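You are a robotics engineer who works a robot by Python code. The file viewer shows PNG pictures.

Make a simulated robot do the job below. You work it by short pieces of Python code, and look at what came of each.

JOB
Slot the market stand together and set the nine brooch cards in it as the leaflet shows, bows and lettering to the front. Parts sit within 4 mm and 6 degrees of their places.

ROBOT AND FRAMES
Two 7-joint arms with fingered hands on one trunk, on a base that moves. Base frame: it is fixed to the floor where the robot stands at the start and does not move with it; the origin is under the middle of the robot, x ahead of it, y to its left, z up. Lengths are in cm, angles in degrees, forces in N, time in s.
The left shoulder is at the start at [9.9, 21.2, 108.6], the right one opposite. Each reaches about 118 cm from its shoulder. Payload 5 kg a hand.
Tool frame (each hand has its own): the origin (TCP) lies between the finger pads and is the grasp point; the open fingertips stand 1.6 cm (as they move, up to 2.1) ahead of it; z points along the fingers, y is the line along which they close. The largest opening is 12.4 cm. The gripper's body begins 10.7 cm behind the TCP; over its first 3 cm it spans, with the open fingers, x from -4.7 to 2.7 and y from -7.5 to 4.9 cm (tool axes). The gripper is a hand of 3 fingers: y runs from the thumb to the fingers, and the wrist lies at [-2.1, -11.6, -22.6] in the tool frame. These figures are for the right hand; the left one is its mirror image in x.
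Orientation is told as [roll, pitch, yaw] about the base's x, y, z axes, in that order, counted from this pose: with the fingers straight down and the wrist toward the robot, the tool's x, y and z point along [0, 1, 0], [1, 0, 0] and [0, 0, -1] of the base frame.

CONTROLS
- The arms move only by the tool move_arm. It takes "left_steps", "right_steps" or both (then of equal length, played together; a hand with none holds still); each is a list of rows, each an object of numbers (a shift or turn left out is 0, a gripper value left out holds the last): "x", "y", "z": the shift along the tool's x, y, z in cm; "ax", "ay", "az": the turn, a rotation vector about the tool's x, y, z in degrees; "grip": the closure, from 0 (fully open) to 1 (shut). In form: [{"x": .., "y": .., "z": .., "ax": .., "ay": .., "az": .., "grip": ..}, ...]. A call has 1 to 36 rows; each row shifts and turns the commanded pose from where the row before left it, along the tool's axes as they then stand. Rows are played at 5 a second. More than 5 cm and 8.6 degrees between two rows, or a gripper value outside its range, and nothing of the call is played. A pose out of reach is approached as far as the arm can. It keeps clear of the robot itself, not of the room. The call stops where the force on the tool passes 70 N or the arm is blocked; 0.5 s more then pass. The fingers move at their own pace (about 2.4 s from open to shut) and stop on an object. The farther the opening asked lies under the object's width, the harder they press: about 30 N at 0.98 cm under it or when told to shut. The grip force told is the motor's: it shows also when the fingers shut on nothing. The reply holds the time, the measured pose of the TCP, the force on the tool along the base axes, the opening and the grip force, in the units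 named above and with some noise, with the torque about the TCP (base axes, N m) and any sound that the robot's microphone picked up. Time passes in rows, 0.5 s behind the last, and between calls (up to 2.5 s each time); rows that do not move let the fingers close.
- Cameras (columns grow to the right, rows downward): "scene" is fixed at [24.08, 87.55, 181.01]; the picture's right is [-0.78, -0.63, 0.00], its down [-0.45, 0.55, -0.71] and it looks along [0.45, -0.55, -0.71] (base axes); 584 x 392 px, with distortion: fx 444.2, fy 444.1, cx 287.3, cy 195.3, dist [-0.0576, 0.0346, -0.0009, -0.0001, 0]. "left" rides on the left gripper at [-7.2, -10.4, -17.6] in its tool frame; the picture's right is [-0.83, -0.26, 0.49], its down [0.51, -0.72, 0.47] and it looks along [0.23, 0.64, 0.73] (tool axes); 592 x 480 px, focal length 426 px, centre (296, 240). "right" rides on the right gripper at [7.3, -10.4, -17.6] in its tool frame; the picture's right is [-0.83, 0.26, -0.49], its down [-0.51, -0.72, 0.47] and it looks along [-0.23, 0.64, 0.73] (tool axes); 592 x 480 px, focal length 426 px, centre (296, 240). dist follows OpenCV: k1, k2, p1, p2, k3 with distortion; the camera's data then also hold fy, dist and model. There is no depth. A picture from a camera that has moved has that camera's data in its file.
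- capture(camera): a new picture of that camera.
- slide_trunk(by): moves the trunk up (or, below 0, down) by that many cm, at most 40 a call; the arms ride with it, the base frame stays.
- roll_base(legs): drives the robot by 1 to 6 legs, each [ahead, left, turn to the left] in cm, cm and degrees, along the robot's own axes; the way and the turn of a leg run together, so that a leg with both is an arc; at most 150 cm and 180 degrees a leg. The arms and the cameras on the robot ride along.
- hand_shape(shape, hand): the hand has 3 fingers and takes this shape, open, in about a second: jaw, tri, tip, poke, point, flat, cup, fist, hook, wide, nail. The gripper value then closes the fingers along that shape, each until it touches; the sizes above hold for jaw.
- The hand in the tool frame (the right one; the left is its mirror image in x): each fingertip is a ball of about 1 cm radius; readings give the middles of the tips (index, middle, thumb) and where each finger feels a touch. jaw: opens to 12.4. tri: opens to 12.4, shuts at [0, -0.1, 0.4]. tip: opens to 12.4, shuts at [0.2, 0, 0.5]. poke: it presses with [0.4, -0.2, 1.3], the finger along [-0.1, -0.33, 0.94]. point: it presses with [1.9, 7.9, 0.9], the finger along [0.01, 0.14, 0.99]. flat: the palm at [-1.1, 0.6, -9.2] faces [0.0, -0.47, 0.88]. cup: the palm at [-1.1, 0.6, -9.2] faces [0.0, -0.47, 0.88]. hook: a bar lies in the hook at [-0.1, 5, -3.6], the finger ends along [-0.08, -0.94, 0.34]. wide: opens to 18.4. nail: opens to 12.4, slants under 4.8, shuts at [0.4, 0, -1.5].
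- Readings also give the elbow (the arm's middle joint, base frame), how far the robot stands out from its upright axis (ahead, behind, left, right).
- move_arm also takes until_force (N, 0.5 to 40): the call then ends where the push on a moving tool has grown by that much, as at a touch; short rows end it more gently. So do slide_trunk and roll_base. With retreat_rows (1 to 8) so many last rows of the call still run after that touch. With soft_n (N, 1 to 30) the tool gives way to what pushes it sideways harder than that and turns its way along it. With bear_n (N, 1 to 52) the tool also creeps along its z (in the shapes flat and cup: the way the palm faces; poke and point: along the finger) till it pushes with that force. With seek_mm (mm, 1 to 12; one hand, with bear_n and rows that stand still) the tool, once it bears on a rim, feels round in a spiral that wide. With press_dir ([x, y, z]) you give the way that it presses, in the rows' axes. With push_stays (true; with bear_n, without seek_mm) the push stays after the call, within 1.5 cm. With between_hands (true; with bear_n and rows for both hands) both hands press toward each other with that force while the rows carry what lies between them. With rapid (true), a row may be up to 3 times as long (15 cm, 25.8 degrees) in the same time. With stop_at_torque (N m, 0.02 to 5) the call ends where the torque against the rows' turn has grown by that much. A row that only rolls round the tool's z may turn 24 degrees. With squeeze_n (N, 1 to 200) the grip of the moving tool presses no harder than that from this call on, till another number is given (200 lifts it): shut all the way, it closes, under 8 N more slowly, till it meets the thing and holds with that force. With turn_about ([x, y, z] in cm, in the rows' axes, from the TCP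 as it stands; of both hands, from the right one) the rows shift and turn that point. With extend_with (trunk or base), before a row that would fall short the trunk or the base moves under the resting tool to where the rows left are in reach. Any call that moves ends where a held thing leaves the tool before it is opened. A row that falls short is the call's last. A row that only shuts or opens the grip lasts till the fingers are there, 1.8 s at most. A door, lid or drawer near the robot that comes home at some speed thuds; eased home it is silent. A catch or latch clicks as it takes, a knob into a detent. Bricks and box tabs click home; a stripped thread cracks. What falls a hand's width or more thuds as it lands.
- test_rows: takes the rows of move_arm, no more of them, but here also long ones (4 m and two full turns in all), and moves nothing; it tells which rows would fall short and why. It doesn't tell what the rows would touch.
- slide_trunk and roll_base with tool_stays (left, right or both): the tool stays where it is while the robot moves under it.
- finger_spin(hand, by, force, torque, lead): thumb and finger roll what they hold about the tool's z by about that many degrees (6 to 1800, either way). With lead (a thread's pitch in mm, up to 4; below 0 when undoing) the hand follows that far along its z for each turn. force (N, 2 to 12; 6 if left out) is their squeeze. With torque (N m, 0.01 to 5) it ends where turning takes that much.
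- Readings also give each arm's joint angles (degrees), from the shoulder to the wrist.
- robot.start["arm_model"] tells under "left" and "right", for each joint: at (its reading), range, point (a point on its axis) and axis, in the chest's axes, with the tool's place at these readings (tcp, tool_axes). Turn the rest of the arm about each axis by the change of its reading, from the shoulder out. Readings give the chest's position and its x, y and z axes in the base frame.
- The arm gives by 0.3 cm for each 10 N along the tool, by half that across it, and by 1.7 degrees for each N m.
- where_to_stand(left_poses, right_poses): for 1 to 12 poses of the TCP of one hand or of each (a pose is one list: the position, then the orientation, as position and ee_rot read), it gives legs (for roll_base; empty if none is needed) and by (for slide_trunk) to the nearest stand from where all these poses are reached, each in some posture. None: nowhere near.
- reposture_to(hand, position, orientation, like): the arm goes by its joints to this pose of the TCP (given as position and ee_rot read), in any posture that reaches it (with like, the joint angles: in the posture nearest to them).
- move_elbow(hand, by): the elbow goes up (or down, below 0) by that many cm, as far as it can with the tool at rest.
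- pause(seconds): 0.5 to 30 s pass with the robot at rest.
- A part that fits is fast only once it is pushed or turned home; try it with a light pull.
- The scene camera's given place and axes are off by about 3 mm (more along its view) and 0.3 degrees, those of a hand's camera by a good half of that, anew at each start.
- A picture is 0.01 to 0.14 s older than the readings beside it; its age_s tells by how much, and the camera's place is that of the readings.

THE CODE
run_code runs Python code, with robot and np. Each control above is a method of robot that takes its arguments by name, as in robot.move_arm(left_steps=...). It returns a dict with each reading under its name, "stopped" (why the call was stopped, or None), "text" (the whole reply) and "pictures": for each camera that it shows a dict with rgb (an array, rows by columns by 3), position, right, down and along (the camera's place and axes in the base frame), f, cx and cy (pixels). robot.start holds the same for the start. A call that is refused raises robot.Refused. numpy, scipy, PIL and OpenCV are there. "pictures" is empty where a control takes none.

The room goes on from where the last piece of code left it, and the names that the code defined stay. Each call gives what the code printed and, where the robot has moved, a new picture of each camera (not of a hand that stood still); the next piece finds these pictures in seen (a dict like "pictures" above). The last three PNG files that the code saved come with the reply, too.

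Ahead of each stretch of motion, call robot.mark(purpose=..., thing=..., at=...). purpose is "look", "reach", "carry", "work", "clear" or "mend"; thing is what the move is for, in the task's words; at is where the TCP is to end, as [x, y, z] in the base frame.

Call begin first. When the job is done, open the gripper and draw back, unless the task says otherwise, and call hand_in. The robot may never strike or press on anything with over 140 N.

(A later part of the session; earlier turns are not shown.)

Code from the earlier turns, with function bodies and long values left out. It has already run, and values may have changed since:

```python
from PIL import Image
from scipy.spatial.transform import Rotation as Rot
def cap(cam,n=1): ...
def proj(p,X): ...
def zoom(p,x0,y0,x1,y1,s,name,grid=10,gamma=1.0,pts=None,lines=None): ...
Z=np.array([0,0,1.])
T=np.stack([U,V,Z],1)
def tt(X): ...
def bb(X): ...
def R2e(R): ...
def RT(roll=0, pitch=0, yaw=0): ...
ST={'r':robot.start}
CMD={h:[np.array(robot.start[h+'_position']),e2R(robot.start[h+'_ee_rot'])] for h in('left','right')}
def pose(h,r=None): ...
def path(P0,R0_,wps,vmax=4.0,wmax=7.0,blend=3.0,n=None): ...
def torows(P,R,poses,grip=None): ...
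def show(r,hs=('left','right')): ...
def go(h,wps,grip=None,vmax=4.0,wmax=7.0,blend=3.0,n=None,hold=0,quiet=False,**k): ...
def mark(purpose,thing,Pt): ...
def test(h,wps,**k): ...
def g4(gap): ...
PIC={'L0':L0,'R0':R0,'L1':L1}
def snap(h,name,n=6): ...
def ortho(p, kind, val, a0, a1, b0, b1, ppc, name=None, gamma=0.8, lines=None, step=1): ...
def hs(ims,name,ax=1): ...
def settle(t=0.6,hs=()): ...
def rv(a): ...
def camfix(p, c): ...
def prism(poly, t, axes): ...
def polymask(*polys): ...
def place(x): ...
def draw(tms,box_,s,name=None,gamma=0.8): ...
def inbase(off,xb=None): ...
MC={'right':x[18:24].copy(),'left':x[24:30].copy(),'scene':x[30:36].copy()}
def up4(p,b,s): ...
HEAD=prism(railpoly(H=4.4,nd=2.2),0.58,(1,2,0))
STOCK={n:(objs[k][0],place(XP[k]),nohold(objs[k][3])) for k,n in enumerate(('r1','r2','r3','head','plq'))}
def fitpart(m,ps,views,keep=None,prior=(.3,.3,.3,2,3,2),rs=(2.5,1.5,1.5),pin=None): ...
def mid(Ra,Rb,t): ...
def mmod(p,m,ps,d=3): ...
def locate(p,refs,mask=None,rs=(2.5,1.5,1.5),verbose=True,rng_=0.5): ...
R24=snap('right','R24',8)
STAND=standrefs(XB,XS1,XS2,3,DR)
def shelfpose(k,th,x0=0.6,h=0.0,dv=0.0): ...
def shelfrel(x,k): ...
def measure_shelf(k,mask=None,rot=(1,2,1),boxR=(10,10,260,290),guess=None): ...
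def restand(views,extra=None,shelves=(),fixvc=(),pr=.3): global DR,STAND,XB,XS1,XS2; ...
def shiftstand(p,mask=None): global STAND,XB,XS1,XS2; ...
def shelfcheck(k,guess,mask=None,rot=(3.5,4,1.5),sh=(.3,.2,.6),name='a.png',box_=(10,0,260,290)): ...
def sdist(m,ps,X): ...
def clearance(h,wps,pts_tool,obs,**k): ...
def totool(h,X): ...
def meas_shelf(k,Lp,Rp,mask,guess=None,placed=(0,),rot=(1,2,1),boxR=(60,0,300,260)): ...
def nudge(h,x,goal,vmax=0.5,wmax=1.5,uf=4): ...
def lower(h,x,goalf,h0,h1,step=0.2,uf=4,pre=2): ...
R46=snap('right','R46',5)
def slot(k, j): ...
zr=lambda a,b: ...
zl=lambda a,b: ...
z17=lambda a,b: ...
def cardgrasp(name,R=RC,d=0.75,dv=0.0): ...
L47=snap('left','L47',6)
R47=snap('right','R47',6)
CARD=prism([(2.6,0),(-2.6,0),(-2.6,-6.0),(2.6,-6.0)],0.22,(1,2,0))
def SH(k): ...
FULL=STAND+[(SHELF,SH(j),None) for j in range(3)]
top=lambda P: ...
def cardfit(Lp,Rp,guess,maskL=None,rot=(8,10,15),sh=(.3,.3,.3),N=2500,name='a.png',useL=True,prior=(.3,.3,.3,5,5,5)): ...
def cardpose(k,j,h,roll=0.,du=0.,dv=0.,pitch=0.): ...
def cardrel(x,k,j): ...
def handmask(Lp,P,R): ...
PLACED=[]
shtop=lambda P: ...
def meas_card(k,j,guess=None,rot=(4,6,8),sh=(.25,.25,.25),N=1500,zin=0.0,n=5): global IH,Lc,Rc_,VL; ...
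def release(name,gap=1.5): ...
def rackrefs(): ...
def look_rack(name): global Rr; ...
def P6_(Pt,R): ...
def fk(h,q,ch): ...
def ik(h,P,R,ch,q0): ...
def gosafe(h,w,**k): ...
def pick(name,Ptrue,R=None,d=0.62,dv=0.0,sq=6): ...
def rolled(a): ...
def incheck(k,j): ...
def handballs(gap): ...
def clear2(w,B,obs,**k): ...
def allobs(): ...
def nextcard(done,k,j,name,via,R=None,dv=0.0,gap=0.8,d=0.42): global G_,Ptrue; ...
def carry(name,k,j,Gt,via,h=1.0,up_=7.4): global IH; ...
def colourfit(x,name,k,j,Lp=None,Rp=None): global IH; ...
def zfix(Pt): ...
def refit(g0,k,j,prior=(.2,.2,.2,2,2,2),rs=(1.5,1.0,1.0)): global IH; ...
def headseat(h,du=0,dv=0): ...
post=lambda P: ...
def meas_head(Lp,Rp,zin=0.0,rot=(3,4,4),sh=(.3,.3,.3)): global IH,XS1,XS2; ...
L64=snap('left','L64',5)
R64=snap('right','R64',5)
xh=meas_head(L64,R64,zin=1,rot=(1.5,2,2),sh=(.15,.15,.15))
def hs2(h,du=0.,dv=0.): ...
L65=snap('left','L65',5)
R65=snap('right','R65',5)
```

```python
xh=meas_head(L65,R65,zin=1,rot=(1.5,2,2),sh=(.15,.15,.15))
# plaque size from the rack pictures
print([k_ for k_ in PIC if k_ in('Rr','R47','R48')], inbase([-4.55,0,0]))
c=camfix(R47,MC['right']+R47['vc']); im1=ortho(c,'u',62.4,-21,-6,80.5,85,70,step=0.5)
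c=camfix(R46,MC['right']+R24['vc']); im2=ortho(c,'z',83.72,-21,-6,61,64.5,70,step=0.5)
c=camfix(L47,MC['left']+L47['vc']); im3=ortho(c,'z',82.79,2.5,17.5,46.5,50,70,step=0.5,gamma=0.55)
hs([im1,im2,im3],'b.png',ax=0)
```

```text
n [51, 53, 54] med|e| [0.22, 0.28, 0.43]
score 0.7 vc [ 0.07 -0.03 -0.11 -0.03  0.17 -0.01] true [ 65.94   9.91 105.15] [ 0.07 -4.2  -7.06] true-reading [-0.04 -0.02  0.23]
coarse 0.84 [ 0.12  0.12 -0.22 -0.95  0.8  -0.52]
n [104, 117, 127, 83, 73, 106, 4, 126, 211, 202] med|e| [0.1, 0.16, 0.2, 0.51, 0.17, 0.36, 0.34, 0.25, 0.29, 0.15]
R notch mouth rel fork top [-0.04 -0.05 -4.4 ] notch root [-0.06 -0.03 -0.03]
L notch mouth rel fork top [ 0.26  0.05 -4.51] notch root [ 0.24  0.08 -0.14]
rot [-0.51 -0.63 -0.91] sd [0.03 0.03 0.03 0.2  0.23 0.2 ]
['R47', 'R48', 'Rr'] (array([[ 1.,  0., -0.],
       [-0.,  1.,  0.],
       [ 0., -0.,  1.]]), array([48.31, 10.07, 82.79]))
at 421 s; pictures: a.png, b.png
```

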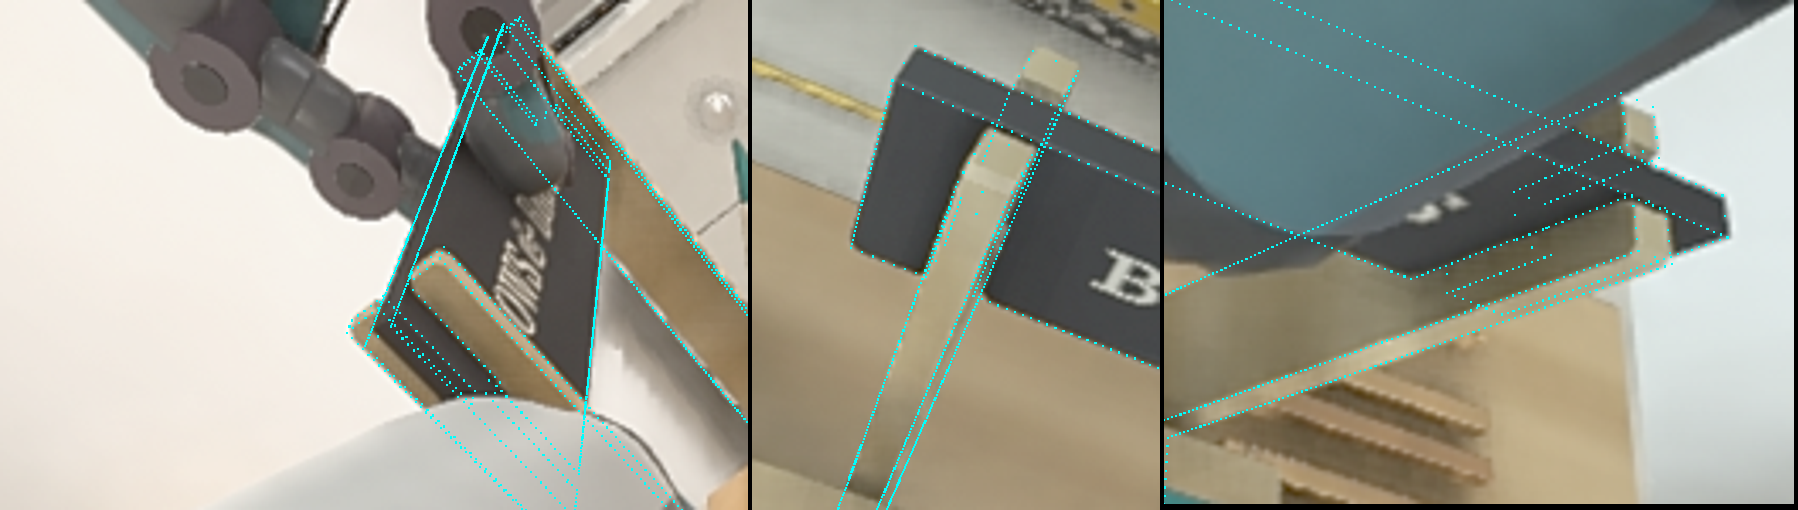

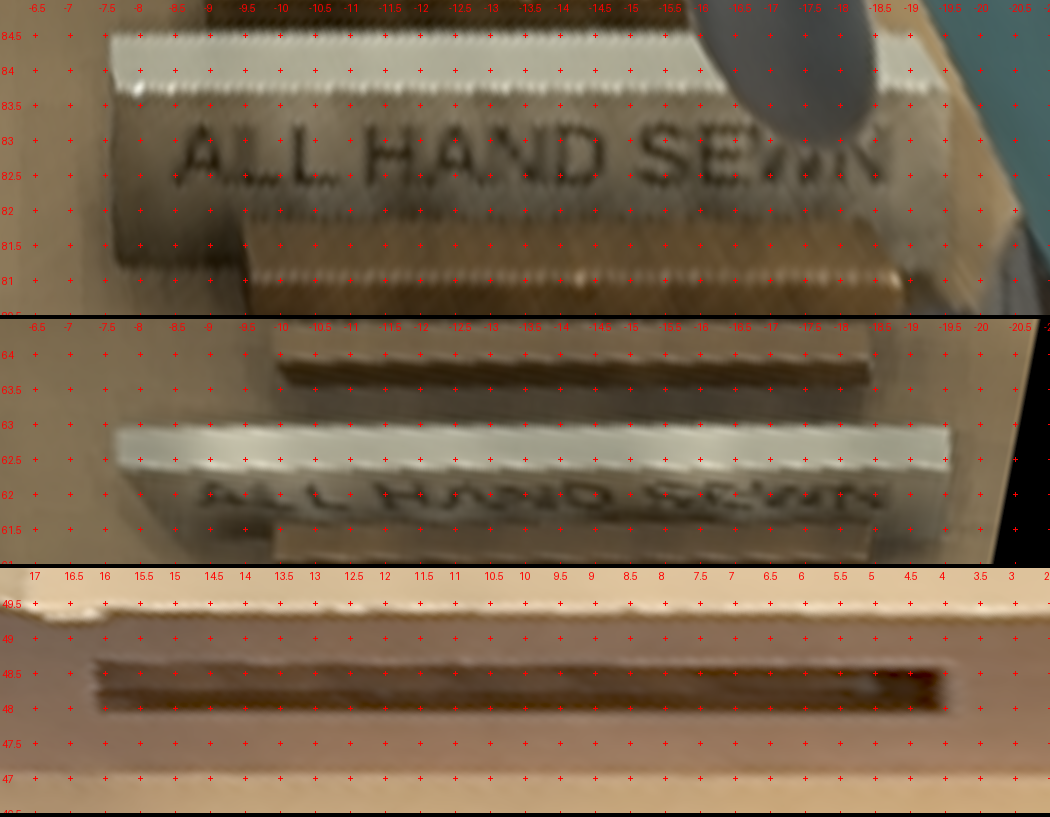

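```python
HEADP=headseat(0)
PLQ=prism([(5.95,0),(-5.95,0),(-5.95,-2.6),(5.95,-2.6)],0.58,(1,2,0))
STOCK['plq']=(PLQ,(np.eye(3),np.array([62.66,-13.6,83.7])),STOCK['plq'][2])
def allobs(): return [(m,ps) for m,ps,kp in FULL[1:]]+[(CARD,ps) for ps in PLACED]+[(HEAD,HEADP)]
def RPl(d=(0.5,14.3,0.2),lean=-12):
    R0_=T.T@RT(0,0,90); a=R0_@np.array(d,float); a/=np.linalg.norm(a); ax=np.cross(a,[0,1,0]); Ra=Rot.from_rotvec(ax/np.linalg.norm(ax)*np.arcsin(np.linalg.norm(ax))).as_matrix()
    return T@rv([0,lean,0])@Ra@R0_
RP=RPl(); print(R2e(T.T@RP))
Pc,Rc=CMD['right']
w=[(Pc+Z*4.0,Rc),(bb([63.5,-5,109]),mid(Rc,RP,0.2)),(bb([62.6,-13.7,100]),mid(Rc,RP,0.7)),(bb([62.8,-13.65,89]),RP),(bb([62.8,-13.65,86.6]),RP)]
BO=np.array([[0.5,7.1,0.4,1.05],[0.5,7,-2,1.2],[0.5,6.3,-5,1.2],[0.4,4.5,-9.5,1.4],[-1.6,6,-4.5,1.2],[-1.6,3,-4,1.2],[0,-7.2,0.3,1.15],[0,-7,-2,1.3],[0,-6,-5.5,1.4],[7.3,-10.4,-17.6,2.5],[-1,0,-12,3.8],[-1,-4,-12,3.8]])
print(clear2(w,BO,allobs(),vmax=3.5,wmax=7,blend=3)); print(clear2(w,handballs(1.8),allobs(),vmax=3.5,wmax=7,blend=3))
test('right',w,vmax=3.5,wmax=7,blend=3)
# and on to the slot
w2=w+[(bb([62.8,-13.65,83.6]),RP),(bb([62.8,-13.65,88]),RP),(bb([46,-10,89]),RP),(bb([46,8,89]),RP),(bb([48.3,10,87]),RP),(bb([48.3,10,84.4]),RP)]
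rows=torows(*CMD['right'],w2); print(robot.test_rows(right_steps=rows)['text'][:300])
X=(BO[:,:3]@RP.T+bb([48.3,10.05,84.4]))@T; print([round(min(sdist(m,q,X[i:i+1])[0] for m,q in allobs())-BO[i,3],1) for i in range(len(BO))])
```

```text
[-11.98  -1.2   88.21]
[3.6 4.8 6.1 5.8 4.9 4.5 4.4 3.9 3.4 3.2 3.3 3.4 4.  4.6 5.  4.2 4.  4.  4.4 4.4]
[0.2 0.6 1.9 2.4 2.4 2.4 2.7 3.4 4.3 4.7 5.3 5.9 6.5 7.3 7.8 8.  7.1 6.9 6.8 6.8]
20 every row is in reach
every row is in reach
right fingertips at the last pose, as now bent (base frame): [[49.4, -2.4, 83.6], [49.0, -3.6, 91.4], [49.0, -4.4, 83.8]]
[np.float64(1.7), np.float64(1.6), np.float64(3.0), np.float64(5.3), np.float64(1.4), np.float64(1.0), np.float64(1.5), np.float64(1.4), np.float64(2.9), np.float64(14.8), np.float64(3.4), np.float64(3.4)]
at 421 s; pictures: scene
```

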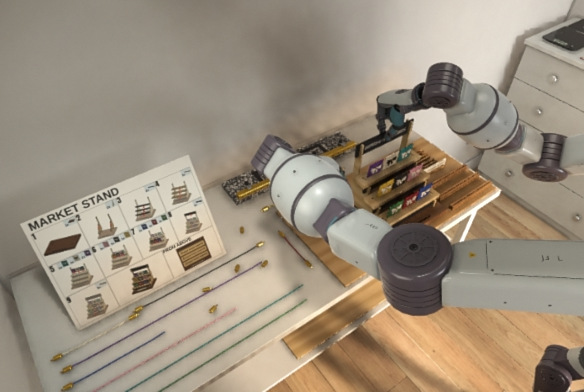

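```python
release('header',1.8)
ps=path(*CMD['right'],w,vmax=3.5,wmax=7,blend=3); gr=[g4(1.8)]*4+[0.0]*(len(ps)-4)
mark('reach','plaque',[62.7,-13.65,83.6])
r=go('right',w,grip=gr,vmax=3.5,wmax=7,blend=3); r=settle(0.6,('right',)); print(r['right_fingertips'])
R66=snap('right','R66',6); L66=snap('left','L66',5)
hs([up4(R66,(0,0,592,480),1.7),up4(L66,(40,0,500,300),1.9)],'a.png')
```

```text
open 1.77 [-1.37  0.45  0.  ]
t 427.4 stopped None
  right T [ 62.81 -13.78  86.51] eT [-12.3  -1.   88.1] F [-0.39 -0.11  0.  ] M [-0.03  0.    0.02] gap 11.79 gf 0.1 q [37.4, 46.0, -23.0, 97.8, 74.0, -67.5, -57.5]
  > right joints allow a turn about the tool's z of: [220.0, -150.0]
   err T [ 0.01 -0.13 -0.09] [-0.21 -0.31 -0.11]
t 428.1 stopped None
  right T [ 62.78 -13.78  86.49] eT [-12.3  -1.   88.1] F [ 0.73 -0.    0.1 ] M [ 0.01 -0.02 -0.03] gap 11.79 gf 0.2 q [37.3, 46.0, -23.0, 97.8, 74.0, -67.5, -57.4]
[[0.06, 6.5, 0.44], [-1.24, -0.37, -5.76], [0.0, -7.29, 0.19]]
at 430 s; pictures: scene, right, a.png
```

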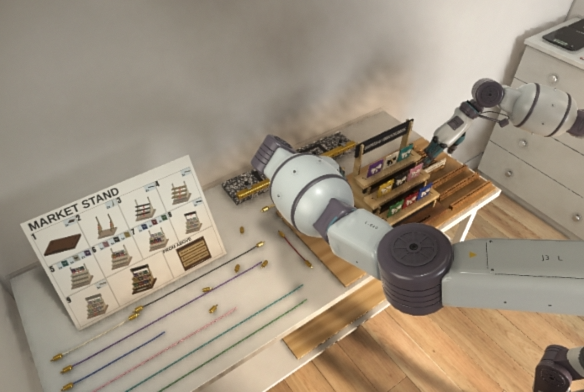

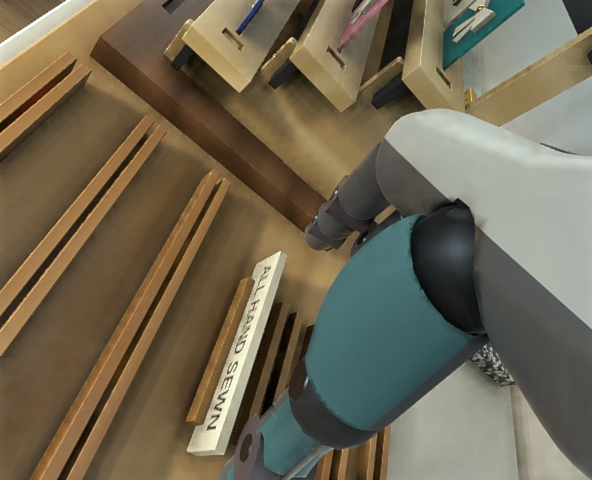

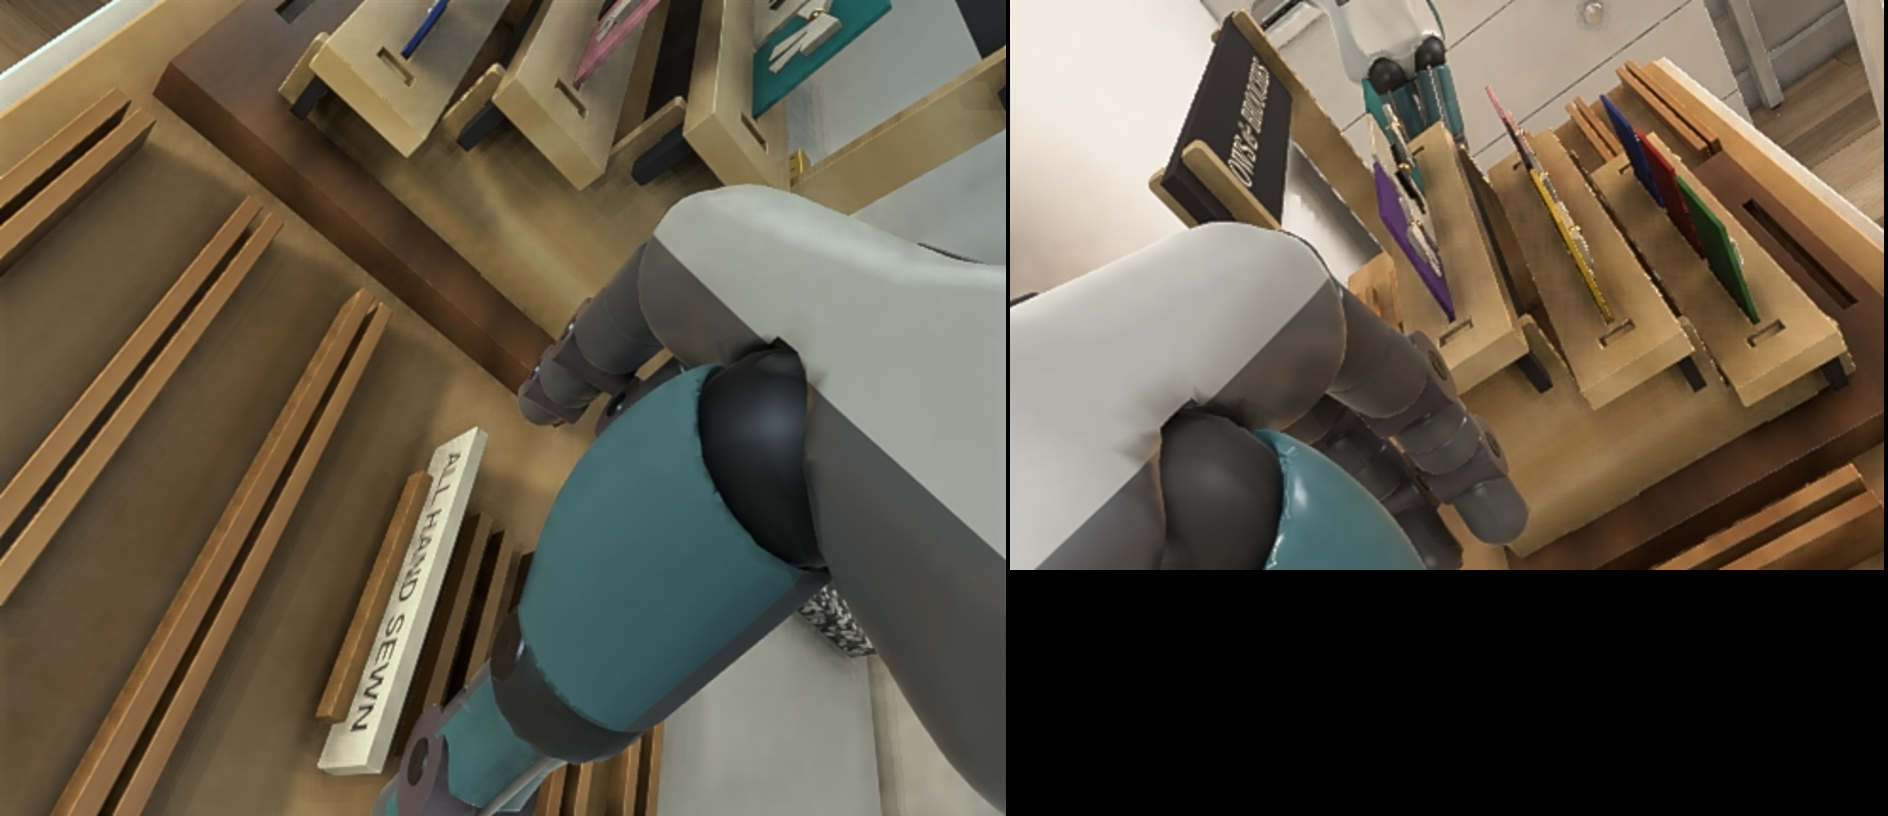

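```python
for h in('left','right'): print(h,robot.start[h+'_finger_gap'],robot.start[h+'_fingertips'],robot.start[h+'_shape'])
R66['hm']=polymask([(300,225),(380,135),(400,105),(592,105),(592,480),(215,480),(240,415),(285,380),(305,340),(330,280),(345,255),(310,255)])
refs=[STOCK['plq'],STAND[0]]+FULL[6:]
Pt_,Rt_=locate(R66,refs,mask=np.max([mmod(R66,CARD,ps,5) for ps in PLACED],0))
xp,tms=fitpart(PLQ,STOCK['plq'][1],[dict(p=R66,keep=lambda P:(P[:,2]>-1.3)|(abs(P[:,1])>4.6))],prior=(.15,.15,.1,.3,2,1))
draw(tms,(150,220,350,480),3.4,'a.png',gamma=0.7); None
```

```text
left 12.38 [[-0.88, 7.11, 0.36], [1.51, 7.09, 0.52], [0.02, -7.22, 0.2]] jaw
right 12.38 [[0.92, 7.12, 0.46], [-1.61, 7.22, 0.53], [0.01, -7.25, 0.21]] jaw
n [111, 143, 107, 141, 122] med|e| [0.19, 0.28, 0.21, 0.44, 0.33]
score 0.76 vc [-0.14 -0.    0.05  0.08  0.36 -0.06] true [ 62.95 -13.76  86.63] [-12.49  -1.21  88.2 ] true-reading [0.17 0.01 0.14]
n [137] med|e| [0.15]
part [ 62.67 -13.6   83.68   0.1    0.21   0.08] sd [0.03 0.02 0.06 0.24 0.39 0.15]
at 430 s; pictures: a.png
```

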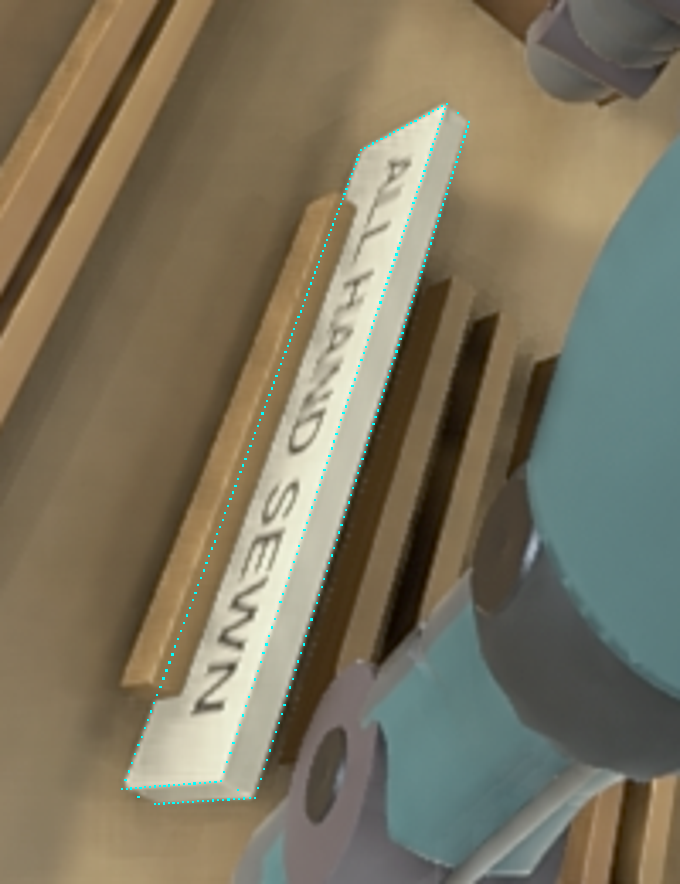

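```python
r=robot.hand_shape(shape='jaw',hand='right'); show(r,('right',)); r=settle(0.5); ft=np.array(r['right_fingertips']); print(ft,r['right_finger_gap'])
RP=RPl(d=ft[1]-ft[2],lean=0); print(R2e(T.T@RP))
PM=(ft[1]+ft[2])/2
Gq=np.array([62.67,-13.6,83.68-0.55])-tt(RP@PM); print(Gq)
P,R=pose('right'); Pc,Rc=CMD['right']; Ptrue=tt(P)+[0.1,0.0,0.14]
r=go('right',[(Pc+bb(Gq+[0,0,1.9]-Ptrue),RP)],vmax=0.8,wmax=4); r=settle(0.5,('right',))
R67=snap('right','R67',6)
Image.fromarray(up4(R67,(100,120,460,480),2.6)).save('a.png')
```

```text
t 432.5 stopped None
  right T [ 62.79 -13.77  86.5 ] eT [-12.3  -1.   88.1] F [-0.05  0.19  0.9 ] M [ 0.03 -0.03 -0.01] gap 11.89 gf 0.2 q [37.4, 46.0, -23.0, 97.8, 74.0, -67.5, -57.4]
[[ 0.78  6.8   0.52]
 [-1.6   7.22  0.56]
 [ 0.   -7.29  0.19]] 12.31
[-0.08 -1.45 96.29]
[ 61.87 -13.66  83.5 ]
t 434.5 stopped None
  right T [ 61.94 -13.5   85.26] eT [-0.3 -1.3 96.4] F [-0.34  0.11 -0.3 ] M [-0.03 -0.01 -0.01] gap 12.31 gf 0.0 q [44.0, 43.1, -26.6, 87.6, 83.3, -79.8, -64.0]
  > right joints allow a turn about the tool's z of: [220.0, -130.0]
   err T [ 0.16  0.04 -0.09] [-0.13 -0.24  0.1 ]
t 435.0 stopped None
  right T [ 61.96 -13.52  85.26] eT [-0.3 -1.2 96.2] F [-0.24 -0.27  0.1 ] M [0.01 0.02 0.01] gap 12.31 gf 0.0 q [44.0, 43.1, -26.6, 87.6, 83.2, -79.7, -64.0]
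at 435 s; pictures: scene, right, a.png
```

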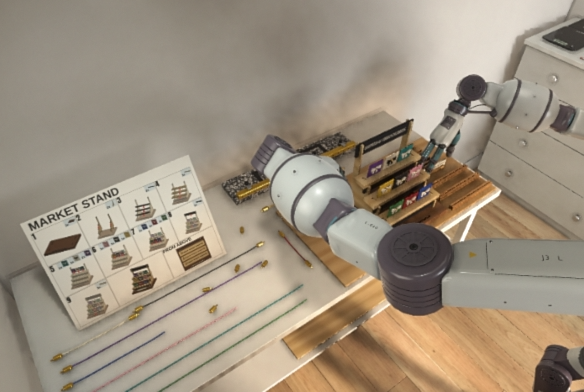

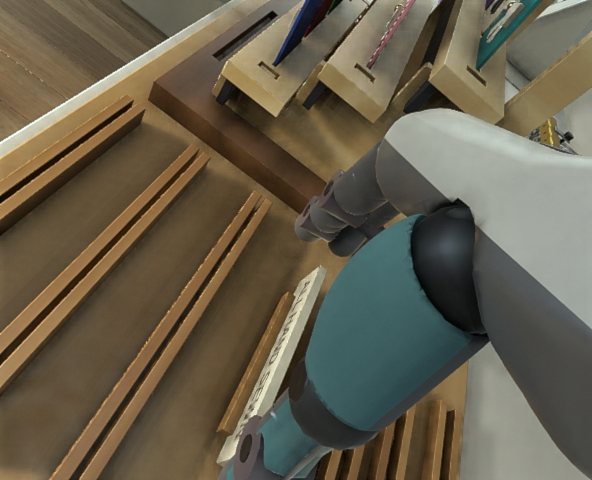

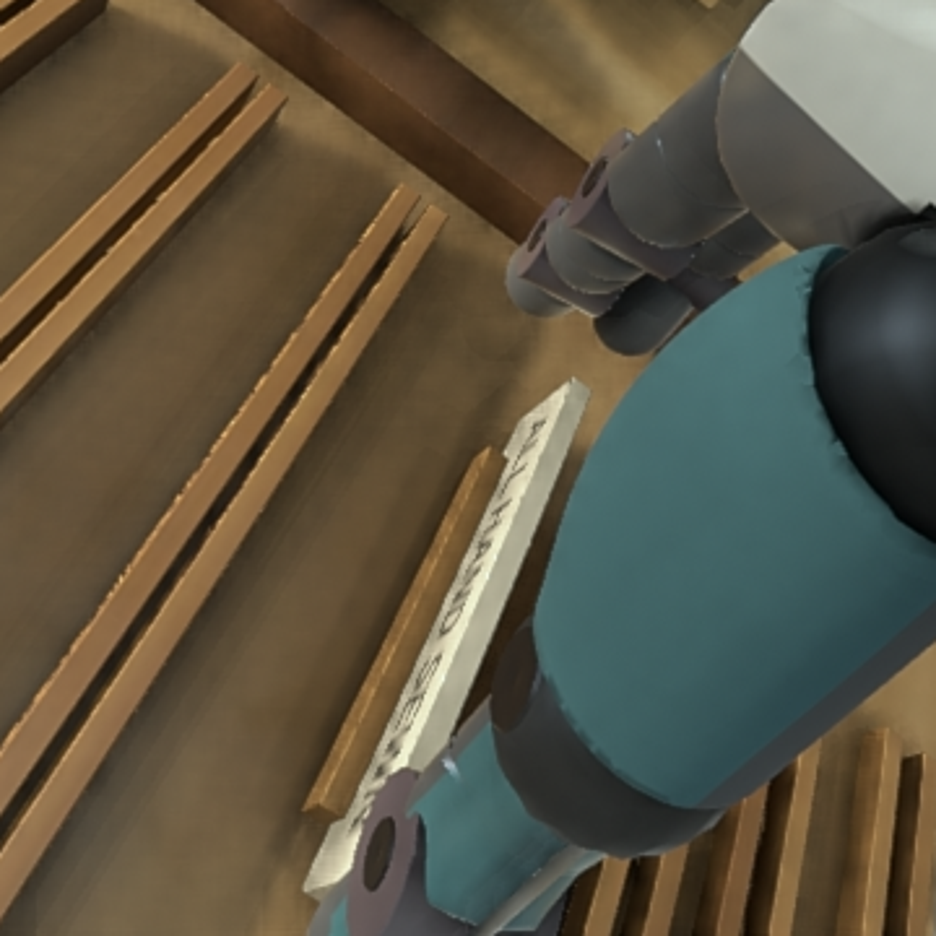

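```python
HMJ=polymask([(291,222),(330,178),(380,135),(400,105),(592,105),(592,480),(216,480),(236,440),(244,414),(262,414),(289,385),(303,350),(312,312),(330,280),(345,260),(327,252),(322,243),(297,243)])
R67['hm']=HMJ
Pt_,Rt_=locate(R67,[(PLQ,place(xp),lambda P:(P[:,2]>-1.3)|(abs(P[:,1])>4.6)),STAND[0]]+FULL[6:],mask=np.max([mmod(R67,CARD,ps,5) for ps in PLACED],0))
ft=np.array(ST['r']['right_fingertips']); tips=(ft@Rt_.T+Pt_)@T; print(ft,'\n',tips)
Rq,tq=place(xp); print('rel plaque',(tips-tq)@Rq)
c=camfix(R67,MC['right']+R67['vc']); L=[]
for X in tips:
    d_=bb(X)-c['position']; a=np.cross(d_,[0,0,1]); a/=np.linalg.norm(a); b=np.cross(d_,a); b/=np.linalg.norm(b)
    L.append([tuple(q) for q in proj(c,[bb(X)+np.cos(t)*a+np.sin(t)*b for t in np.linspace(0,6.3,30)])])
for e in PLQ['E']: L.append([tuple(q) for q in proj(c,(np.array([e[0],e[1]])@Rq.T+tq)@T.T)])
zoom(R67,190,200,400,480,3.5,'a.png',grid=20,gamma=0.7,lines=L)
```

```text
n [103, 228, 255, 180, 161] med|e| [0.26, 0.29, 0.54, 0.32, 0.34]
score 0.84 vc [ 0.01  0.01 -0.09 -0.07  0.32 -0.09] true [ 62.   -13.6   85.35] [-0.46 -1.23 96.16] true-reading [ 0.05 -0.08  0.09]
[[ 0.78  6.8   0.52]
 [-1.6   7.22  0.56]
 [ 0.   -7.29  0.19]] 
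 [[ 60.5   -6.91  84.97]
 [ 62.82  -6.24  84.96]
 [ 62.79 -20.84  85.  ]]
rel plaque [[-2.17  6.69  1.27]
 [ 0.15  7.36  1.27]
 [ 0.1  -7.24  1.33]]
at 435 s; pictures: a.png
```

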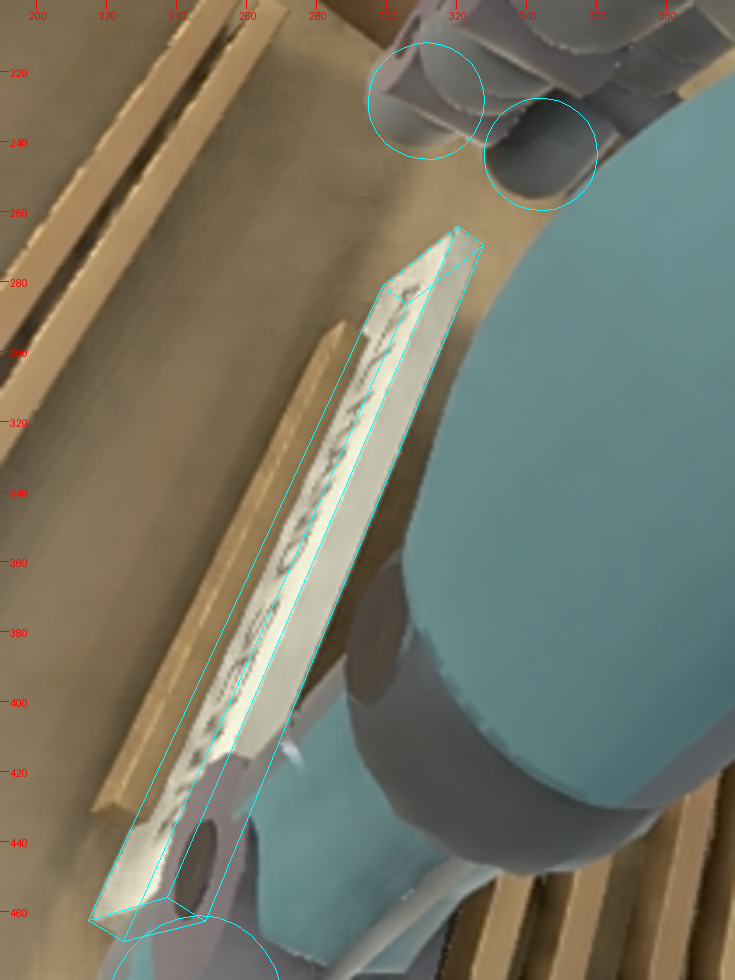

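```python
Pc,Rc=CMD['right']
r=go('right',[(Pc+bb([-0.13,-0.09,-0.5]),Rc),(Pc+bb([-0.13,-0.09,-1.87]),Rc)],vmax=0.45,blend=0.3,until_force=3); r=settle(0.5,('right',))
def tipsrel(p,xq):
    p['hm']=HMJ
    Pt_,Rt_=locate(p,[(PLQ,place(xq),lambda P:(P[:,2]>-1.3)|(abs(P[:,1])>4.6)),STAND[0]]+FULL[6:],mask=np.max([mmod(p,CARD,ps,5) for ps in PLACED],0))
    ft=np.array(ST['r']['right_fingertips']); tips=(ft@Rt_.T+Pt_)@T; Rq,tq=place(xq); print('rel plaque',((tips-tq)@Rq)[1:])
    c=camfix(p,MC['right']+p['vc']); L=[[tuple(q) for q in proj(c,(np.array([e[0],e[1]])@Rq.T+tq)@T.T)] for e in PLQ['E']]
    zoom(p,190,200,400,480,2.8,'a.png',grid=20,gamma=0.7,lines=L)
R68=snap('right','R68',6); tipsrel(R68,xp)
```

```text
t 436.8 stopped None
  right T [ 61.84 -13.63  83.32] eT [-0.3 -1.3 96.2] F [-0.29 -0.81 -0.2 ] M [ 0.   -0.01 -0.03] gap 12.31 gf 0.0 q [43.3, 42.6, -26.9, 86.3, 82.8, -78.7, -65.4]
  > right joints allow a turn about the tool's z of: [220.0, -130.0]
   err T [ 0.19 -0.   -0.16] [-0.13 -0.24 -0.1 ]
t 437.3 stopped None
  right T [ 61.84 -13.63  83.33] eT [-0.2 -1.2 96.3] F [0.07 0.12 0.6 ] M [ 0.   -0.01 -0.02] gap 12.31 gf 0.1 q [43.3, 42.6, -26.9, 86.3, 82.8, -78.7, -65.4]
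n [40, 158, 185, 138, 126] med|e| [0.3, 0.23, 0.46, 0.3, 0.45]
score 0.81 vc [-0.08  0.04  0.02 -0.15  0.31 -0.1 ] true [ 61.93 -13.65  83.49] [-0.51 -1.28 96.11] true-reading [ 0.09 -0.02  0.16]
rel plaque [[ 0.09  7.3  -0.58]
 [ 0.02 -7.3  -0.53]]
at 437 s; pictures: scene, right, a.png
```

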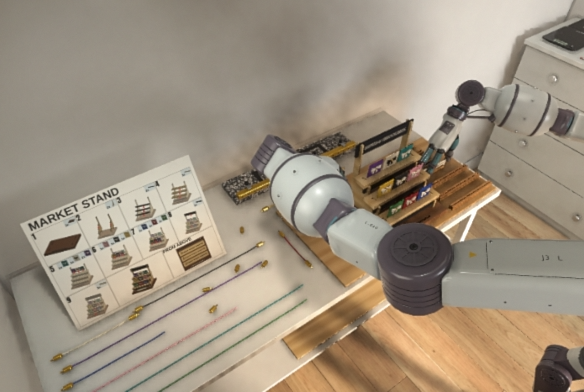

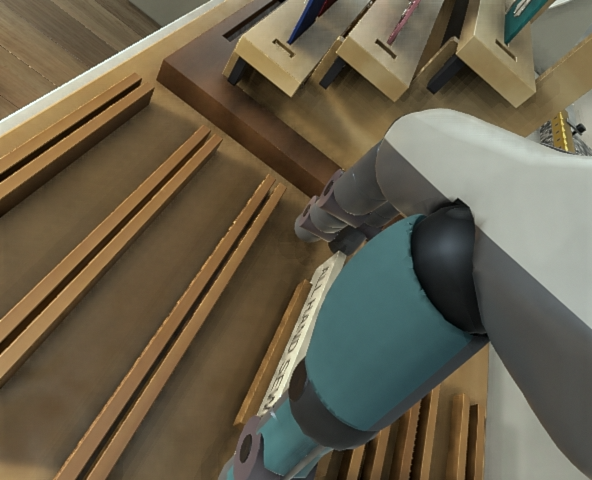

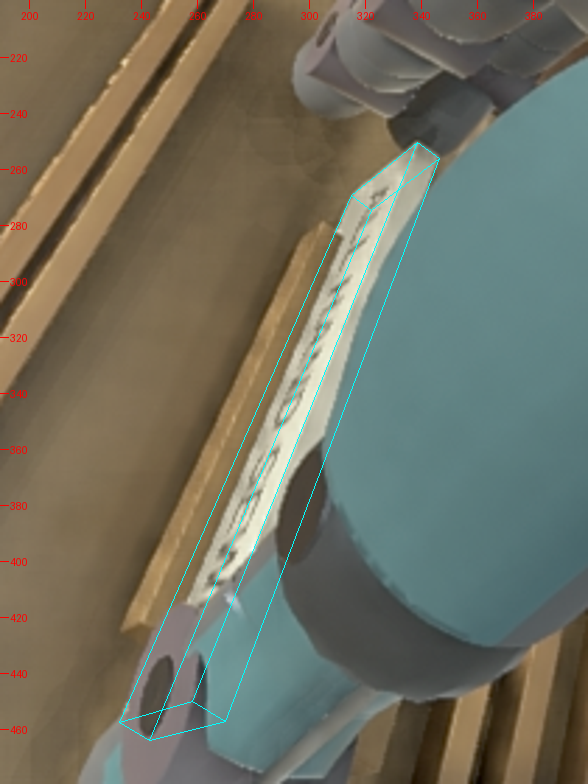

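```python
r=robot.move_arm(right_steps=[{'grip':g4(11.0)}],squeeze_n=8); r=settle(0.6,('right',)); print(r['right_fingertips'])
R69=snap('right','R69',6); tipsrel(R69,xp)
```

```text
t 439.0 stopped None
  right T [ 61.84 -13.66  83.39] eT [-0.3 -1.3 96.3] F [-0.1  -0.03 -0.1 ] M [ 0.03 -0.02 -0.03] gap 11.67 gf 7.5 q [43.2, 42.6, -26.9, 86.3, 82.8, -78.7, -65.4]
  > right_touch: [-, [-1.57, 6.26, 0.39], [0.01, -5.6, -0.23]]
[[0.81, 6.0, 0.71], [-1.54, 7.18, 0.54], [0.02, -6.66, 0.42]]
n [42, 159, 181, 138, 127] med|e| [0.35, 0.23, 0.47, 0.25, 0.49]
score 0.81 vc [-0.01  0.03  0.02 -0.16  0.23 -0.2 ] true [ 61.96 -13.67  83.52] [-0.52 -1.22 96.22] true-reading [ 0.12 -0.    0.13]
rel plaque [[ 0.06  7.25 -0.55]
 [-0.01 -6.68 -0.71]]
at 439 s; pictures: scene, right, a.png
```

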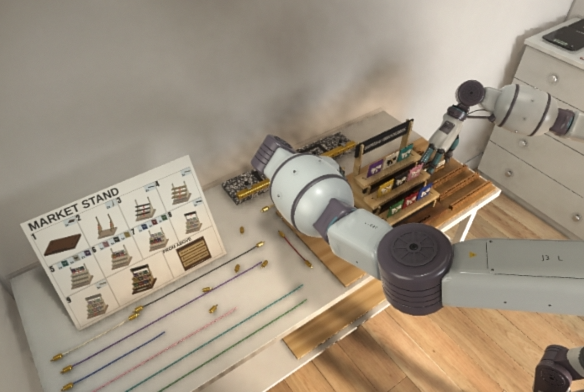

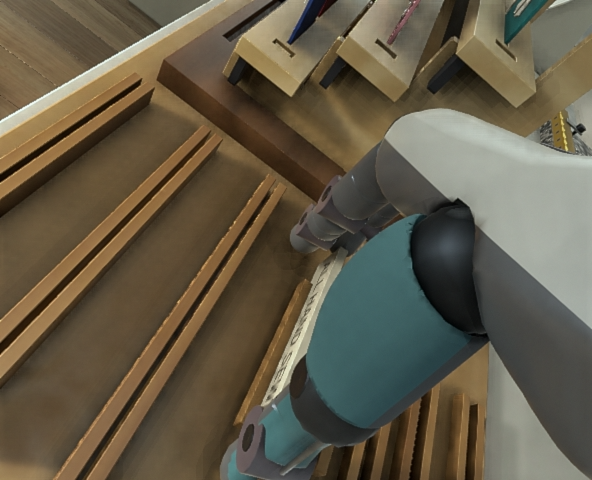

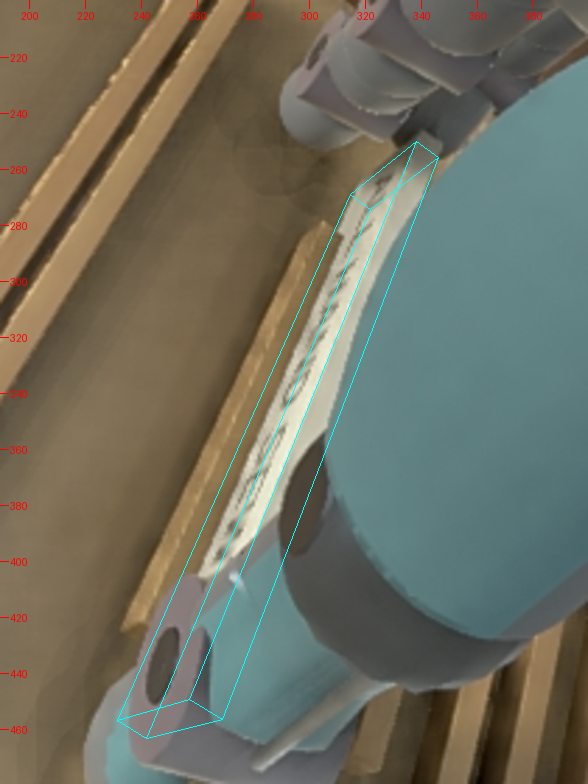

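```python
import inspect
from PIL import Image
r=settle(0.5,('right',))
pq0=snap('right','pq0'); pl0=snap('left','pl0'); ps0=cap('scene',4)
Image.fromarray(pq0['rgb']).resize((1184,960),Image.BICUBIC).save('a.png')
Image.fromarray(pl0['rgb']).resize((1184,960),Image.BICUBIC).save('b.png')
Image.fromarray(ps0['rgb']).resize((1168,784),Image.BICUBIC).save('c.png')
print(r['text'])
```

```text
t 439.5 stopped None
  right T [ 61.84 -13.66  83.39] eT [-0.3 -1.3 96.3] F [-0.64 -0.7   0.  ] M [ 0.03 -0.02  0.02] gap 11.66 gf 7.6 q [43.2, 42.6, -26.9, 86.3, 82.8, -78.7, -65.4]
  > right_touch: [-, [-1.49, 6.29, 0.44], [0.03, -5.6, -0.27]]
time_s: 439.5
left_position: [70.17, 14.16, 94.31]
left_ee_rot: [0.2, -10.2, -105.3]
left_wrist_force: [-0.1, 0.1, 0.7]
left_mean force: [0.35, -0.13, 0.26]
left_moment: [0.0, -0.01, -0.02]
left_finger_gap: 5.21
left_grasp_force: 0.0
left_shape: jaw
left_fingertips: [[-0.96, 3.58, 0.34], [1.48, 3.5, 0.52], [-0.03, -3.68, 0.25]]
left_joint angles: [88.4, 29.4, -81.2, 51.9, 125.9, -78.9, -91.9]
left_elbow: [34.37, 41.35, 122.08]
right_position: [55.89, -29.79, 83.39]
right_ee_rot: [-0.3, -1.3, 80.7]
right_wrist_force: [-0.8, -0.5, 0.0]
right_mean force: [0.36, 0.07, 0.38]
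right_moment: [0.02, -0.03, 0.02]
right_finger_gap: 11.66
right_grasp_force: 7.6
right_shape: jaw
right_fingertips: [[0.81, 6.0, 0.71], [-1.54, 7.18, 0.54], [0.02, -6.66, 0.42]]
right_touch: [-, [-1.49, 6.29, 0.44], [0.03, -5.6, -0.27]]
right_joint angles: [43.2, 42.6, -26.9, 86.3, 82.8, -78.7, -65.4]
right_elbow: [13.03, -52.24, 103.36]
trunk travel left (down, up): [-52.4, 3.9]
robot x, y, heading: [-10.53, -0.39, 0.3]
stands out: [92.1, 26.0, 49.7, 61.5]
chest position: [-9.0, -0.03, 134.58]
chest axes: [[0.9641, 0.0014, -0.2657], [-0.0014, 1.0, 0.0], [0.2657, 0.0004, 0.9641]]
at 440 s; pictures: scene, a.png, b.png, c.png
```

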